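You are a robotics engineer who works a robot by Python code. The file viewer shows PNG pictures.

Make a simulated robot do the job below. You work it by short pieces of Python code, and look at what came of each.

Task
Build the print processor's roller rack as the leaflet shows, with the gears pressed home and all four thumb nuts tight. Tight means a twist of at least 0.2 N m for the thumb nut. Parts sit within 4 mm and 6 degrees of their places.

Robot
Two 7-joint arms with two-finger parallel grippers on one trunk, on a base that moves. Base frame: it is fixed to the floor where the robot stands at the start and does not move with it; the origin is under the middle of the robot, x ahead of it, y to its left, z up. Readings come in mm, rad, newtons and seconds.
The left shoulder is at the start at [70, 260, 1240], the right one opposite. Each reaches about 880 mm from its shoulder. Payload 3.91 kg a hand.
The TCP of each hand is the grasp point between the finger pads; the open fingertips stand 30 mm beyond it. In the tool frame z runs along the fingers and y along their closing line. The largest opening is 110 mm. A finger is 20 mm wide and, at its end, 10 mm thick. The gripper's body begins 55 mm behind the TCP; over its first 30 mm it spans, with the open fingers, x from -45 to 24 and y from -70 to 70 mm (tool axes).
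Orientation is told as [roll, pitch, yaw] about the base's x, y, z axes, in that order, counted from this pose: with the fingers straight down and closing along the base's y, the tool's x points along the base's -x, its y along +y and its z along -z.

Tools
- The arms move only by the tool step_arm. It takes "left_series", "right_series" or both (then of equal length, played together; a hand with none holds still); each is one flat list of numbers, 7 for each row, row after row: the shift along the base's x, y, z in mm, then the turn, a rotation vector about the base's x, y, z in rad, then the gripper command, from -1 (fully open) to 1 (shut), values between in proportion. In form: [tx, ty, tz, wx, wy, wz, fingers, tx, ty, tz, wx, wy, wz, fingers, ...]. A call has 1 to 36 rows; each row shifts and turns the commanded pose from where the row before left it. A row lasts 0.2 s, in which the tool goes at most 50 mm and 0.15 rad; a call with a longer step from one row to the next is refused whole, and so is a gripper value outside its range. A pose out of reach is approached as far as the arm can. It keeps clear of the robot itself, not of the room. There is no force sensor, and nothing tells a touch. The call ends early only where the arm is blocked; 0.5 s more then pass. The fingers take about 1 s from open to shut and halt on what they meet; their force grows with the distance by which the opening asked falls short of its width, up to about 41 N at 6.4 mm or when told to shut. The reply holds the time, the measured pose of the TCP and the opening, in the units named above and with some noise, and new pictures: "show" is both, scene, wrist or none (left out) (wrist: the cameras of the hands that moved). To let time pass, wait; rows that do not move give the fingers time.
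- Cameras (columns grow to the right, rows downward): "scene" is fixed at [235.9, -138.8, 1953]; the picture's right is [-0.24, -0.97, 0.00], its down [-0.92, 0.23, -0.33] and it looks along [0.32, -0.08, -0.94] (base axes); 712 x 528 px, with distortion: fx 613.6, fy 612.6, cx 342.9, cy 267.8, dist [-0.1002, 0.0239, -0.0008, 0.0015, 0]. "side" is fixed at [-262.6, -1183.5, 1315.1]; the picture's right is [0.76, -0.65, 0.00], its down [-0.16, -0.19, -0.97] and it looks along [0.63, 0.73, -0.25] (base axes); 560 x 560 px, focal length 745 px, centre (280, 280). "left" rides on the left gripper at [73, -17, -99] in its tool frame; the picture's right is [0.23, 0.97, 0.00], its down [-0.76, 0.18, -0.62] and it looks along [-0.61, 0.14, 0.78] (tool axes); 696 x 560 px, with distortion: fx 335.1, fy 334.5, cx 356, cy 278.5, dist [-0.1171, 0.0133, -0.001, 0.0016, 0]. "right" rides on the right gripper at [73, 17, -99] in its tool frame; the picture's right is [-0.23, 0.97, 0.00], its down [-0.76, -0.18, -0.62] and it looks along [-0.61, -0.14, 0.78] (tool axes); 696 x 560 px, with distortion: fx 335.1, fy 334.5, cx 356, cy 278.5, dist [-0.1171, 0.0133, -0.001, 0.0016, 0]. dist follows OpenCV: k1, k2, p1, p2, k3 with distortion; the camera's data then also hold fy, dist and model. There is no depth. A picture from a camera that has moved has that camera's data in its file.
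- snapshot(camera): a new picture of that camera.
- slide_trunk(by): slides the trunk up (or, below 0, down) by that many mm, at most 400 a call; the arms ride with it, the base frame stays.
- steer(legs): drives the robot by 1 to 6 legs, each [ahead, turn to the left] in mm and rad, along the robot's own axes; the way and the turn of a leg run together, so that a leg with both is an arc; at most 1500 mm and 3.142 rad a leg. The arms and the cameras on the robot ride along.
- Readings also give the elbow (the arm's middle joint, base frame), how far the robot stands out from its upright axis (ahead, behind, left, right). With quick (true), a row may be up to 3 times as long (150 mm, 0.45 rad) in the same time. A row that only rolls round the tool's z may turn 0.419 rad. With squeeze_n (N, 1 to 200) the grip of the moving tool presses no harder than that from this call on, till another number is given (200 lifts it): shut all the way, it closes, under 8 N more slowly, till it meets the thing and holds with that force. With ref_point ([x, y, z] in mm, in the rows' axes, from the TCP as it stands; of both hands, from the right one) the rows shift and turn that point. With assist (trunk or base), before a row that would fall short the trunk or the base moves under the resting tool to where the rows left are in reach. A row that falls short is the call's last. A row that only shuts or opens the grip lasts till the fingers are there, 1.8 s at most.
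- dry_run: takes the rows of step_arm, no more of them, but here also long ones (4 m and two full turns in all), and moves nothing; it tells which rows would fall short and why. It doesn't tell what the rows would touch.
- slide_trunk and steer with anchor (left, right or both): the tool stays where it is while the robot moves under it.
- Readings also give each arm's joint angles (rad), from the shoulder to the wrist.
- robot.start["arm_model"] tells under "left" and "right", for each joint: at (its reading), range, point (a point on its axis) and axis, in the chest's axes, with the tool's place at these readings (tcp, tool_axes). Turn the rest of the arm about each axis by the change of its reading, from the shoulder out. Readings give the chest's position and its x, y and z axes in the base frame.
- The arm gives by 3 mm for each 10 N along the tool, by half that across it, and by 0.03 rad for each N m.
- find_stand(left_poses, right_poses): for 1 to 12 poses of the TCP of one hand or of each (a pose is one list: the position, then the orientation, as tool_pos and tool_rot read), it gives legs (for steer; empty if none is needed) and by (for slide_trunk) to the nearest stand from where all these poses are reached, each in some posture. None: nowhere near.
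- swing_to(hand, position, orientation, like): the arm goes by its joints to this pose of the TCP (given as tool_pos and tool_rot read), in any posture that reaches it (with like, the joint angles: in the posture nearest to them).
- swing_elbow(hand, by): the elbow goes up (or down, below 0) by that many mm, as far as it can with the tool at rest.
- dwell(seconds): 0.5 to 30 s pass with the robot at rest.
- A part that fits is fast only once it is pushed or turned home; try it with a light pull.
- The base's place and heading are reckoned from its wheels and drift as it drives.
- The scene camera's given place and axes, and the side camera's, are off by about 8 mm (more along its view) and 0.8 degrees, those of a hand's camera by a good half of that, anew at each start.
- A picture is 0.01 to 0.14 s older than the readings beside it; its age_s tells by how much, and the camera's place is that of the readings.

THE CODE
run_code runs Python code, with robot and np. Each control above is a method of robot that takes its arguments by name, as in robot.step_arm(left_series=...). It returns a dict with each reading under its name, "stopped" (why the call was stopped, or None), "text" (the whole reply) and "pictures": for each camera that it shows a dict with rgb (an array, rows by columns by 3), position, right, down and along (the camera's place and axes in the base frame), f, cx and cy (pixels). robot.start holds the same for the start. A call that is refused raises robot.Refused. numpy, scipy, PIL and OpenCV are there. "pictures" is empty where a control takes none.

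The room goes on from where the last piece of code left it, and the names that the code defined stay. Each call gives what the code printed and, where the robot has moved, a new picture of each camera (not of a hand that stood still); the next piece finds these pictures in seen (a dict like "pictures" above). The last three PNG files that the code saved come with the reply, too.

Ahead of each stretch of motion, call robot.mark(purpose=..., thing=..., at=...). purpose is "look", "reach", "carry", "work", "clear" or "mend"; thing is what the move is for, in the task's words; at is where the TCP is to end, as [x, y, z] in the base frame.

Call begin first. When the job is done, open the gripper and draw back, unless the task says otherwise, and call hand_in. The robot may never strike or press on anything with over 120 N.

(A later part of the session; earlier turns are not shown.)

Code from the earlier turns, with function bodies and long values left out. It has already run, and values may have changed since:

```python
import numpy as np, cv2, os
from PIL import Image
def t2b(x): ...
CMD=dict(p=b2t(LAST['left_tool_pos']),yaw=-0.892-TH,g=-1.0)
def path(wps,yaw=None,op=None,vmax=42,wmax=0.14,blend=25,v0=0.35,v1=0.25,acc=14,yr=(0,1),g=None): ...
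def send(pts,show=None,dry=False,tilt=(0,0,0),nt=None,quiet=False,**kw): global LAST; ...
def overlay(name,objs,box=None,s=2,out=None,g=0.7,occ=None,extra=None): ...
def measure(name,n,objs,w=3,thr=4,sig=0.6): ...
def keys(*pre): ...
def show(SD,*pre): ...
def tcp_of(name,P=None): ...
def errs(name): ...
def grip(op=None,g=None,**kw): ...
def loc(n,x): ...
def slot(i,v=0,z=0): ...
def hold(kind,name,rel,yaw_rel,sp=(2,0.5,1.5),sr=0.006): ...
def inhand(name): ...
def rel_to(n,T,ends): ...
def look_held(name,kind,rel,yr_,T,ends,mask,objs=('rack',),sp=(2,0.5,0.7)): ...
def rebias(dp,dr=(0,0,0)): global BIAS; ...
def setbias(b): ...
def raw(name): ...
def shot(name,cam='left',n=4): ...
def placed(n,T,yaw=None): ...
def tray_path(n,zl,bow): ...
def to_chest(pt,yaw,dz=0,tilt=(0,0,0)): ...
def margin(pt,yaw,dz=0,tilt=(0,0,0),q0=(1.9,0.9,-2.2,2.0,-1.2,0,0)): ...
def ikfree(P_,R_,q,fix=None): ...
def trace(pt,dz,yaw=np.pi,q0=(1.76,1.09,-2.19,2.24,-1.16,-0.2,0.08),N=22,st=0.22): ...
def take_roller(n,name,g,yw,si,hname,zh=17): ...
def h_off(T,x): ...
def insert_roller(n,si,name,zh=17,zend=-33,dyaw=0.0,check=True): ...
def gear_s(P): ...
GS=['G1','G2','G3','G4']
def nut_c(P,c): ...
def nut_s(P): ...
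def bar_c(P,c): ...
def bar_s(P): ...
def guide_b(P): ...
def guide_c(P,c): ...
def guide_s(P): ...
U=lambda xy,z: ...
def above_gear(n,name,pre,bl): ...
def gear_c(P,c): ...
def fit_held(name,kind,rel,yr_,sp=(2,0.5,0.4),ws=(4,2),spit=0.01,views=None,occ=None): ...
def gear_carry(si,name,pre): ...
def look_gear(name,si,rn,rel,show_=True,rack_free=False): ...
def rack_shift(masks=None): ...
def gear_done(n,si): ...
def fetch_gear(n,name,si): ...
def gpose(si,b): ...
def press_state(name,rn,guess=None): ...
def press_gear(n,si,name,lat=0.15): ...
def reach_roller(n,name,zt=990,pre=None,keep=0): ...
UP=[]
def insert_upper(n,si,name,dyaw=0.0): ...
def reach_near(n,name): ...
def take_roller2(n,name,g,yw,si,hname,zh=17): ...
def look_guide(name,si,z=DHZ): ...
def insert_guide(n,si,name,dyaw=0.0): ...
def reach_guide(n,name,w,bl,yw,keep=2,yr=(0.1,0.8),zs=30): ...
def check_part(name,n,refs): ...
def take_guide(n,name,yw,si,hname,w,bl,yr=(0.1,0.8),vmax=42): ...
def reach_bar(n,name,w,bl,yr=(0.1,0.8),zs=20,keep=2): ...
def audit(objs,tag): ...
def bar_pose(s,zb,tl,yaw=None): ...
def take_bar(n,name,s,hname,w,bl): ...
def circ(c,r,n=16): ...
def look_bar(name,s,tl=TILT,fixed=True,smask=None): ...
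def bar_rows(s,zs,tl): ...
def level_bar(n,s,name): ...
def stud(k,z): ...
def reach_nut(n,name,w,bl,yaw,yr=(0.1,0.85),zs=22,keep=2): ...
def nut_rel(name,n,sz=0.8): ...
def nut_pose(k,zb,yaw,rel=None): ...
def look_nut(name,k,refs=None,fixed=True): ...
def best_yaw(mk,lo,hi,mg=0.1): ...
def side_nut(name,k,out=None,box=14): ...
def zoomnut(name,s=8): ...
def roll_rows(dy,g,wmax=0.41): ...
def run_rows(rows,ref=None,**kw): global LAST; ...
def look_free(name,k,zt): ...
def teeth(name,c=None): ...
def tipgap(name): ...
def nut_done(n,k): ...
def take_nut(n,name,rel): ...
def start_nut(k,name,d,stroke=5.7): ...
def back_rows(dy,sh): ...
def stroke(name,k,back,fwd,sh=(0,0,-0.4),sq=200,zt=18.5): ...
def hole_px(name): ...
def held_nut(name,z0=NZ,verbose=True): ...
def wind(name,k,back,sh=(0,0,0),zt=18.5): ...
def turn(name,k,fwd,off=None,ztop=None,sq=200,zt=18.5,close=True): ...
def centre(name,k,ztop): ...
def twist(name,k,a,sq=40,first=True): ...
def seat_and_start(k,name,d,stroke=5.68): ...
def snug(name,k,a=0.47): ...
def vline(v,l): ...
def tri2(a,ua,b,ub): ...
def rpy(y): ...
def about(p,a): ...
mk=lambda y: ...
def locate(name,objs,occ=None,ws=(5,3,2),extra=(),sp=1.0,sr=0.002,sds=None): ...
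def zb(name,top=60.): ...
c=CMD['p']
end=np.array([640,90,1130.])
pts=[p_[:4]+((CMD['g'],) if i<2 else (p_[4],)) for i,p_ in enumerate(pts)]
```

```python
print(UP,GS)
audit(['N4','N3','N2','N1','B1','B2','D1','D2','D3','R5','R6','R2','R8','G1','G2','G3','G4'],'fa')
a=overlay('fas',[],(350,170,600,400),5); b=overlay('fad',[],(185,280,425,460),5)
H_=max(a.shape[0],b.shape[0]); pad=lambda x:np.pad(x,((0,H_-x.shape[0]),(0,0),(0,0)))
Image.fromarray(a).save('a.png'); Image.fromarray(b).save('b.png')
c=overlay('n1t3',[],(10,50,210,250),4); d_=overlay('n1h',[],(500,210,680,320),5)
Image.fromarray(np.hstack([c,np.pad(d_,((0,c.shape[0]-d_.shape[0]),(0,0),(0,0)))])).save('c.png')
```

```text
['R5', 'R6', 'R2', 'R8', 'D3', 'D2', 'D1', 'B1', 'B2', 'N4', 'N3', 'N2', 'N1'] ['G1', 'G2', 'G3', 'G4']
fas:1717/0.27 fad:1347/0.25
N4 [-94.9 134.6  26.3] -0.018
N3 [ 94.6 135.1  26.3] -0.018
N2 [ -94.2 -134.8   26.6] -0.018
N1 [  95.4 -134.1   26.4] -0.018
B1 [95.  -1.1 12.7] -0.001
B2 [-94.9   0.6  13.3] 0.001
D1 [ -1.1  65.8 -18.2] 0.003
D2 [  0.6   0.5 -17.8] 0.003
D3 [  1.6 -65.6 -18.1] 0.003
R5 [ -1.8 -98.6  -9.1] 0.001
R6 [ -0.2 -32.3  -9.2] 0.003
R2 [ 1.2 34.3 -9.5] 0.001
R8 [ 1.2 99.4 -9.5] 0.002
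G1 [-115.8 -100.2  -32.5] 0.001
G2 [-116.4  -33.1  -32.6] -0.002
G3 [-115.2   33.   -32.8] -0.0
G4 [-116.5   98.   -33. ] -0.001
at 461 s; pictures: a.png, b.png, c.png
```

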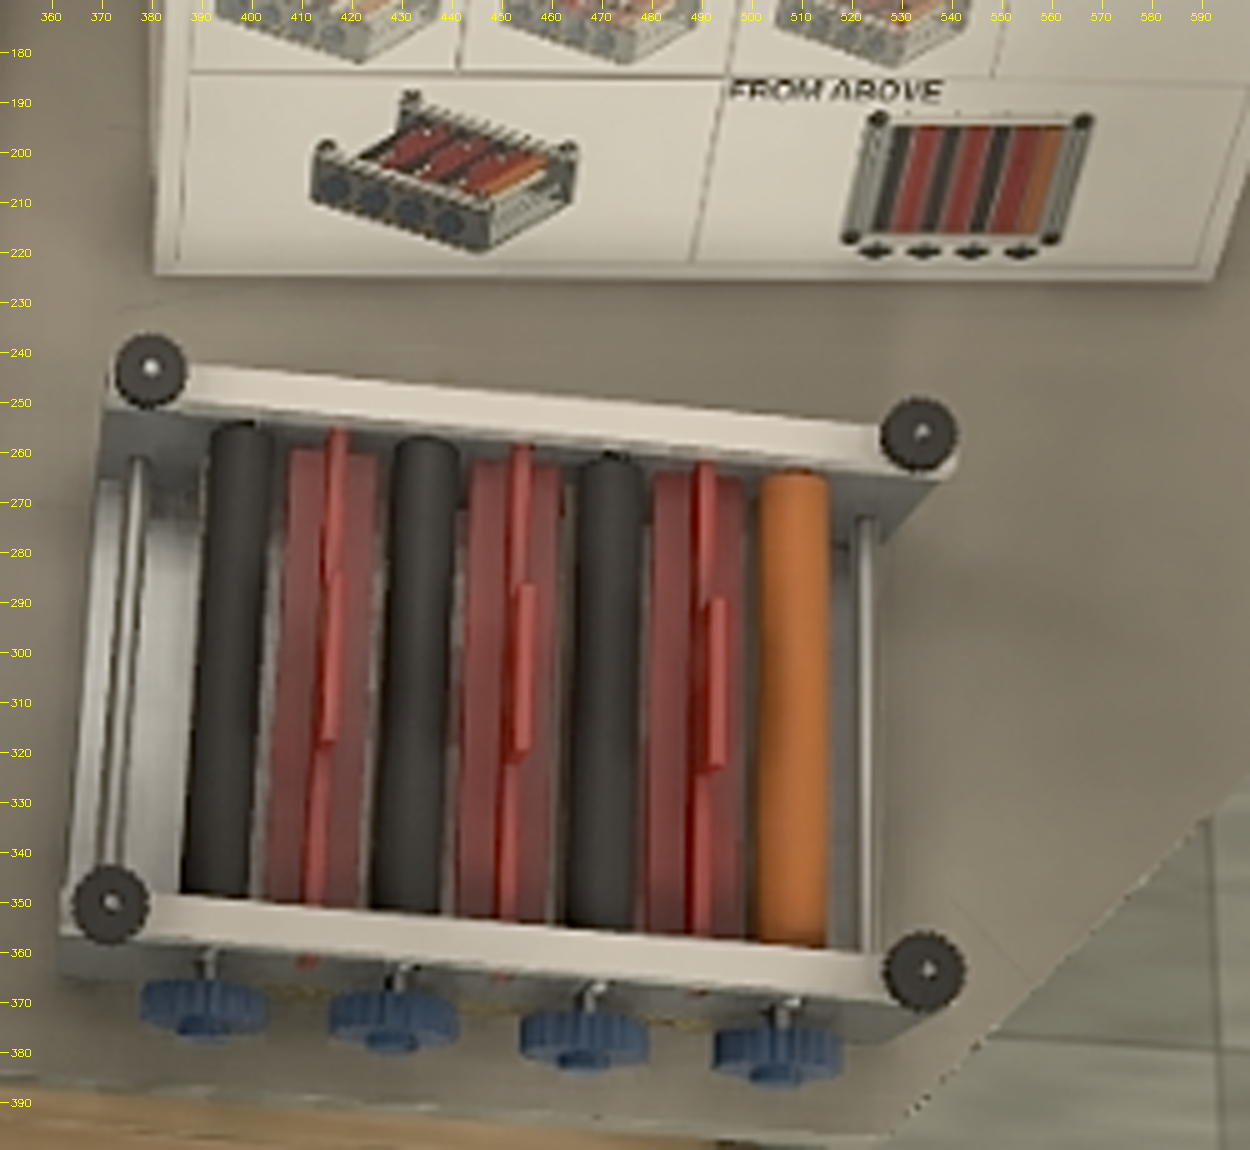

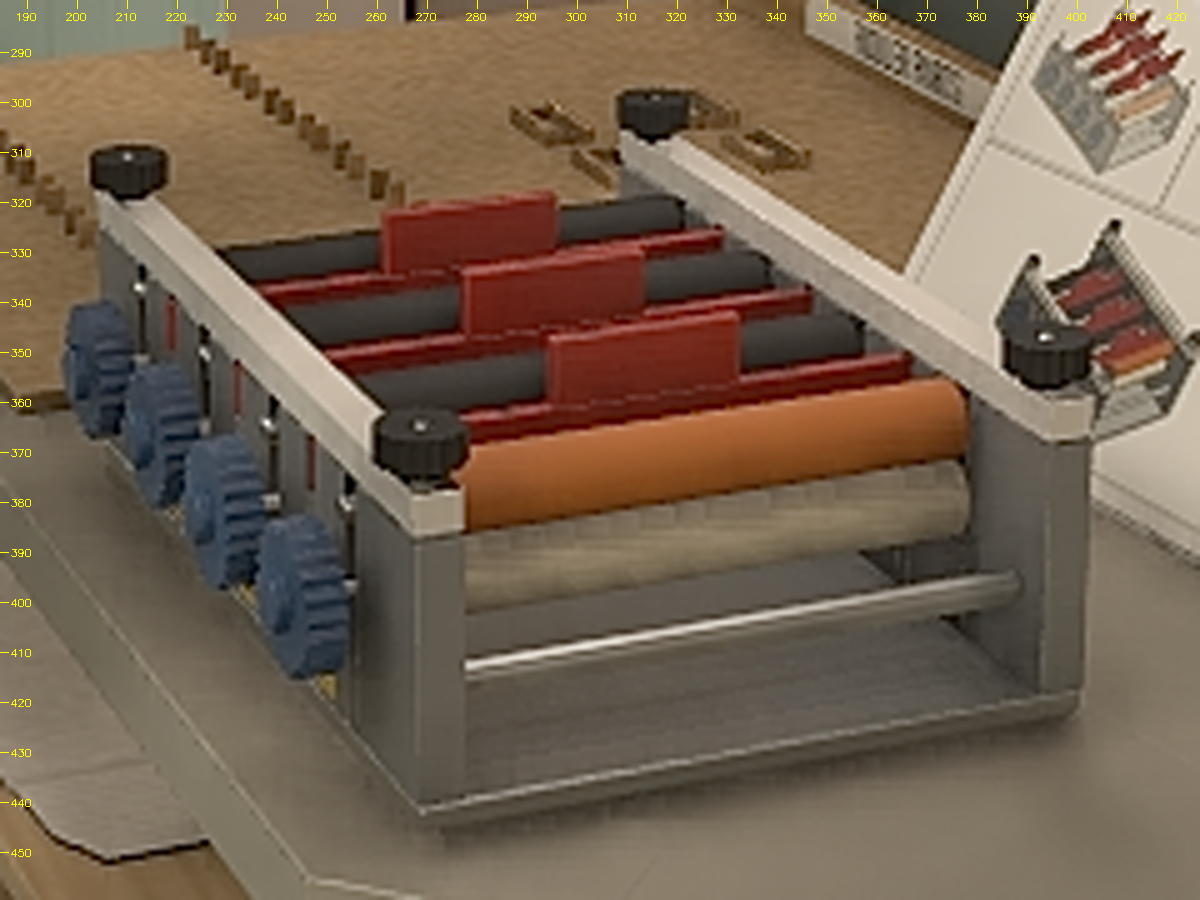

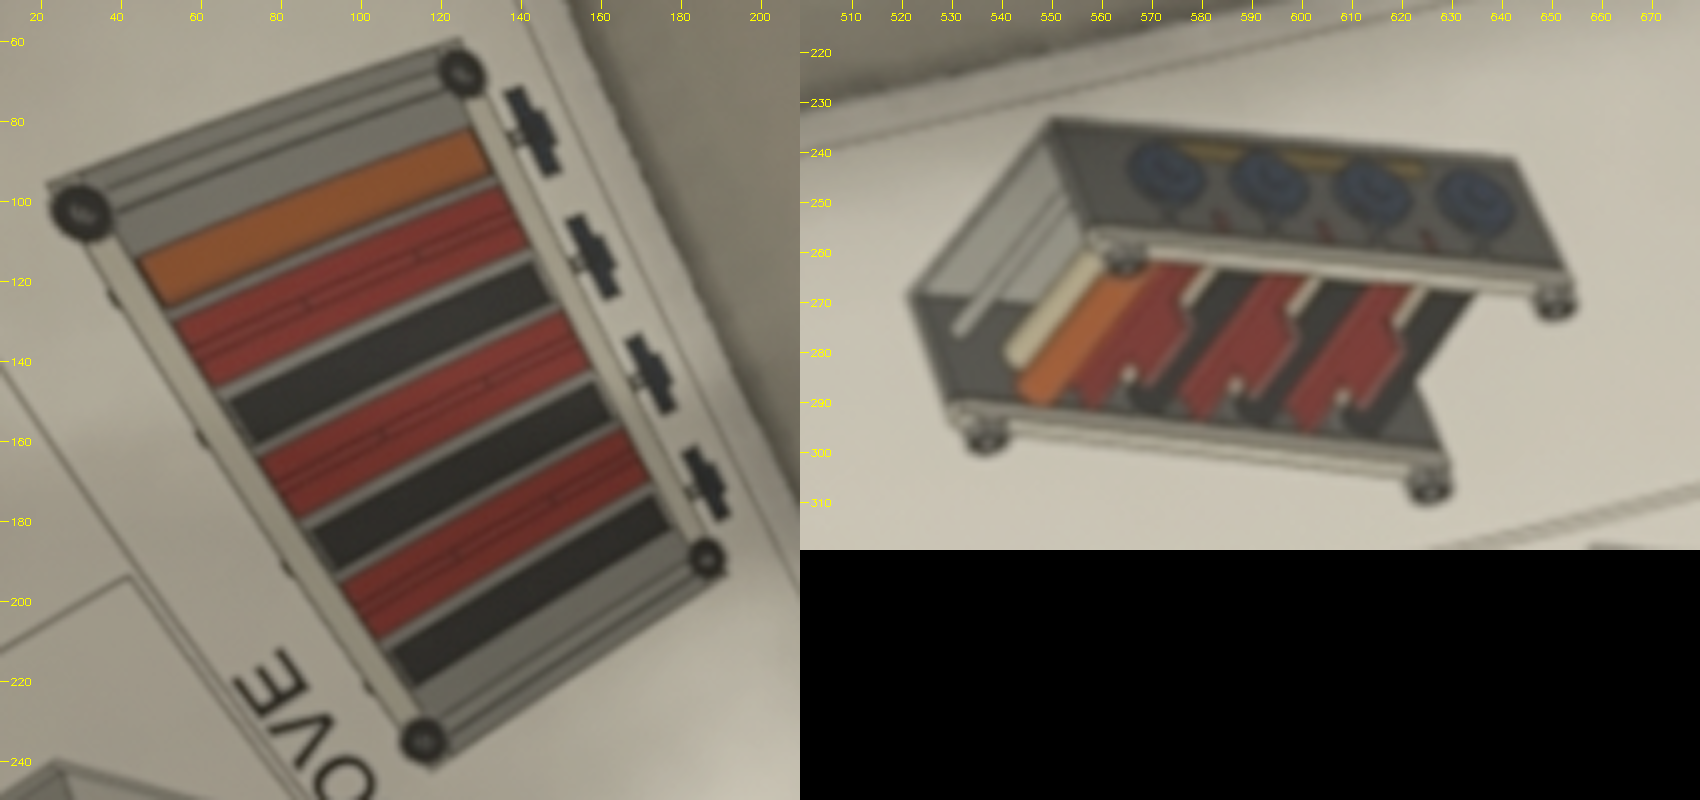

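Request:
hand_in()

```text
Handed in.
```

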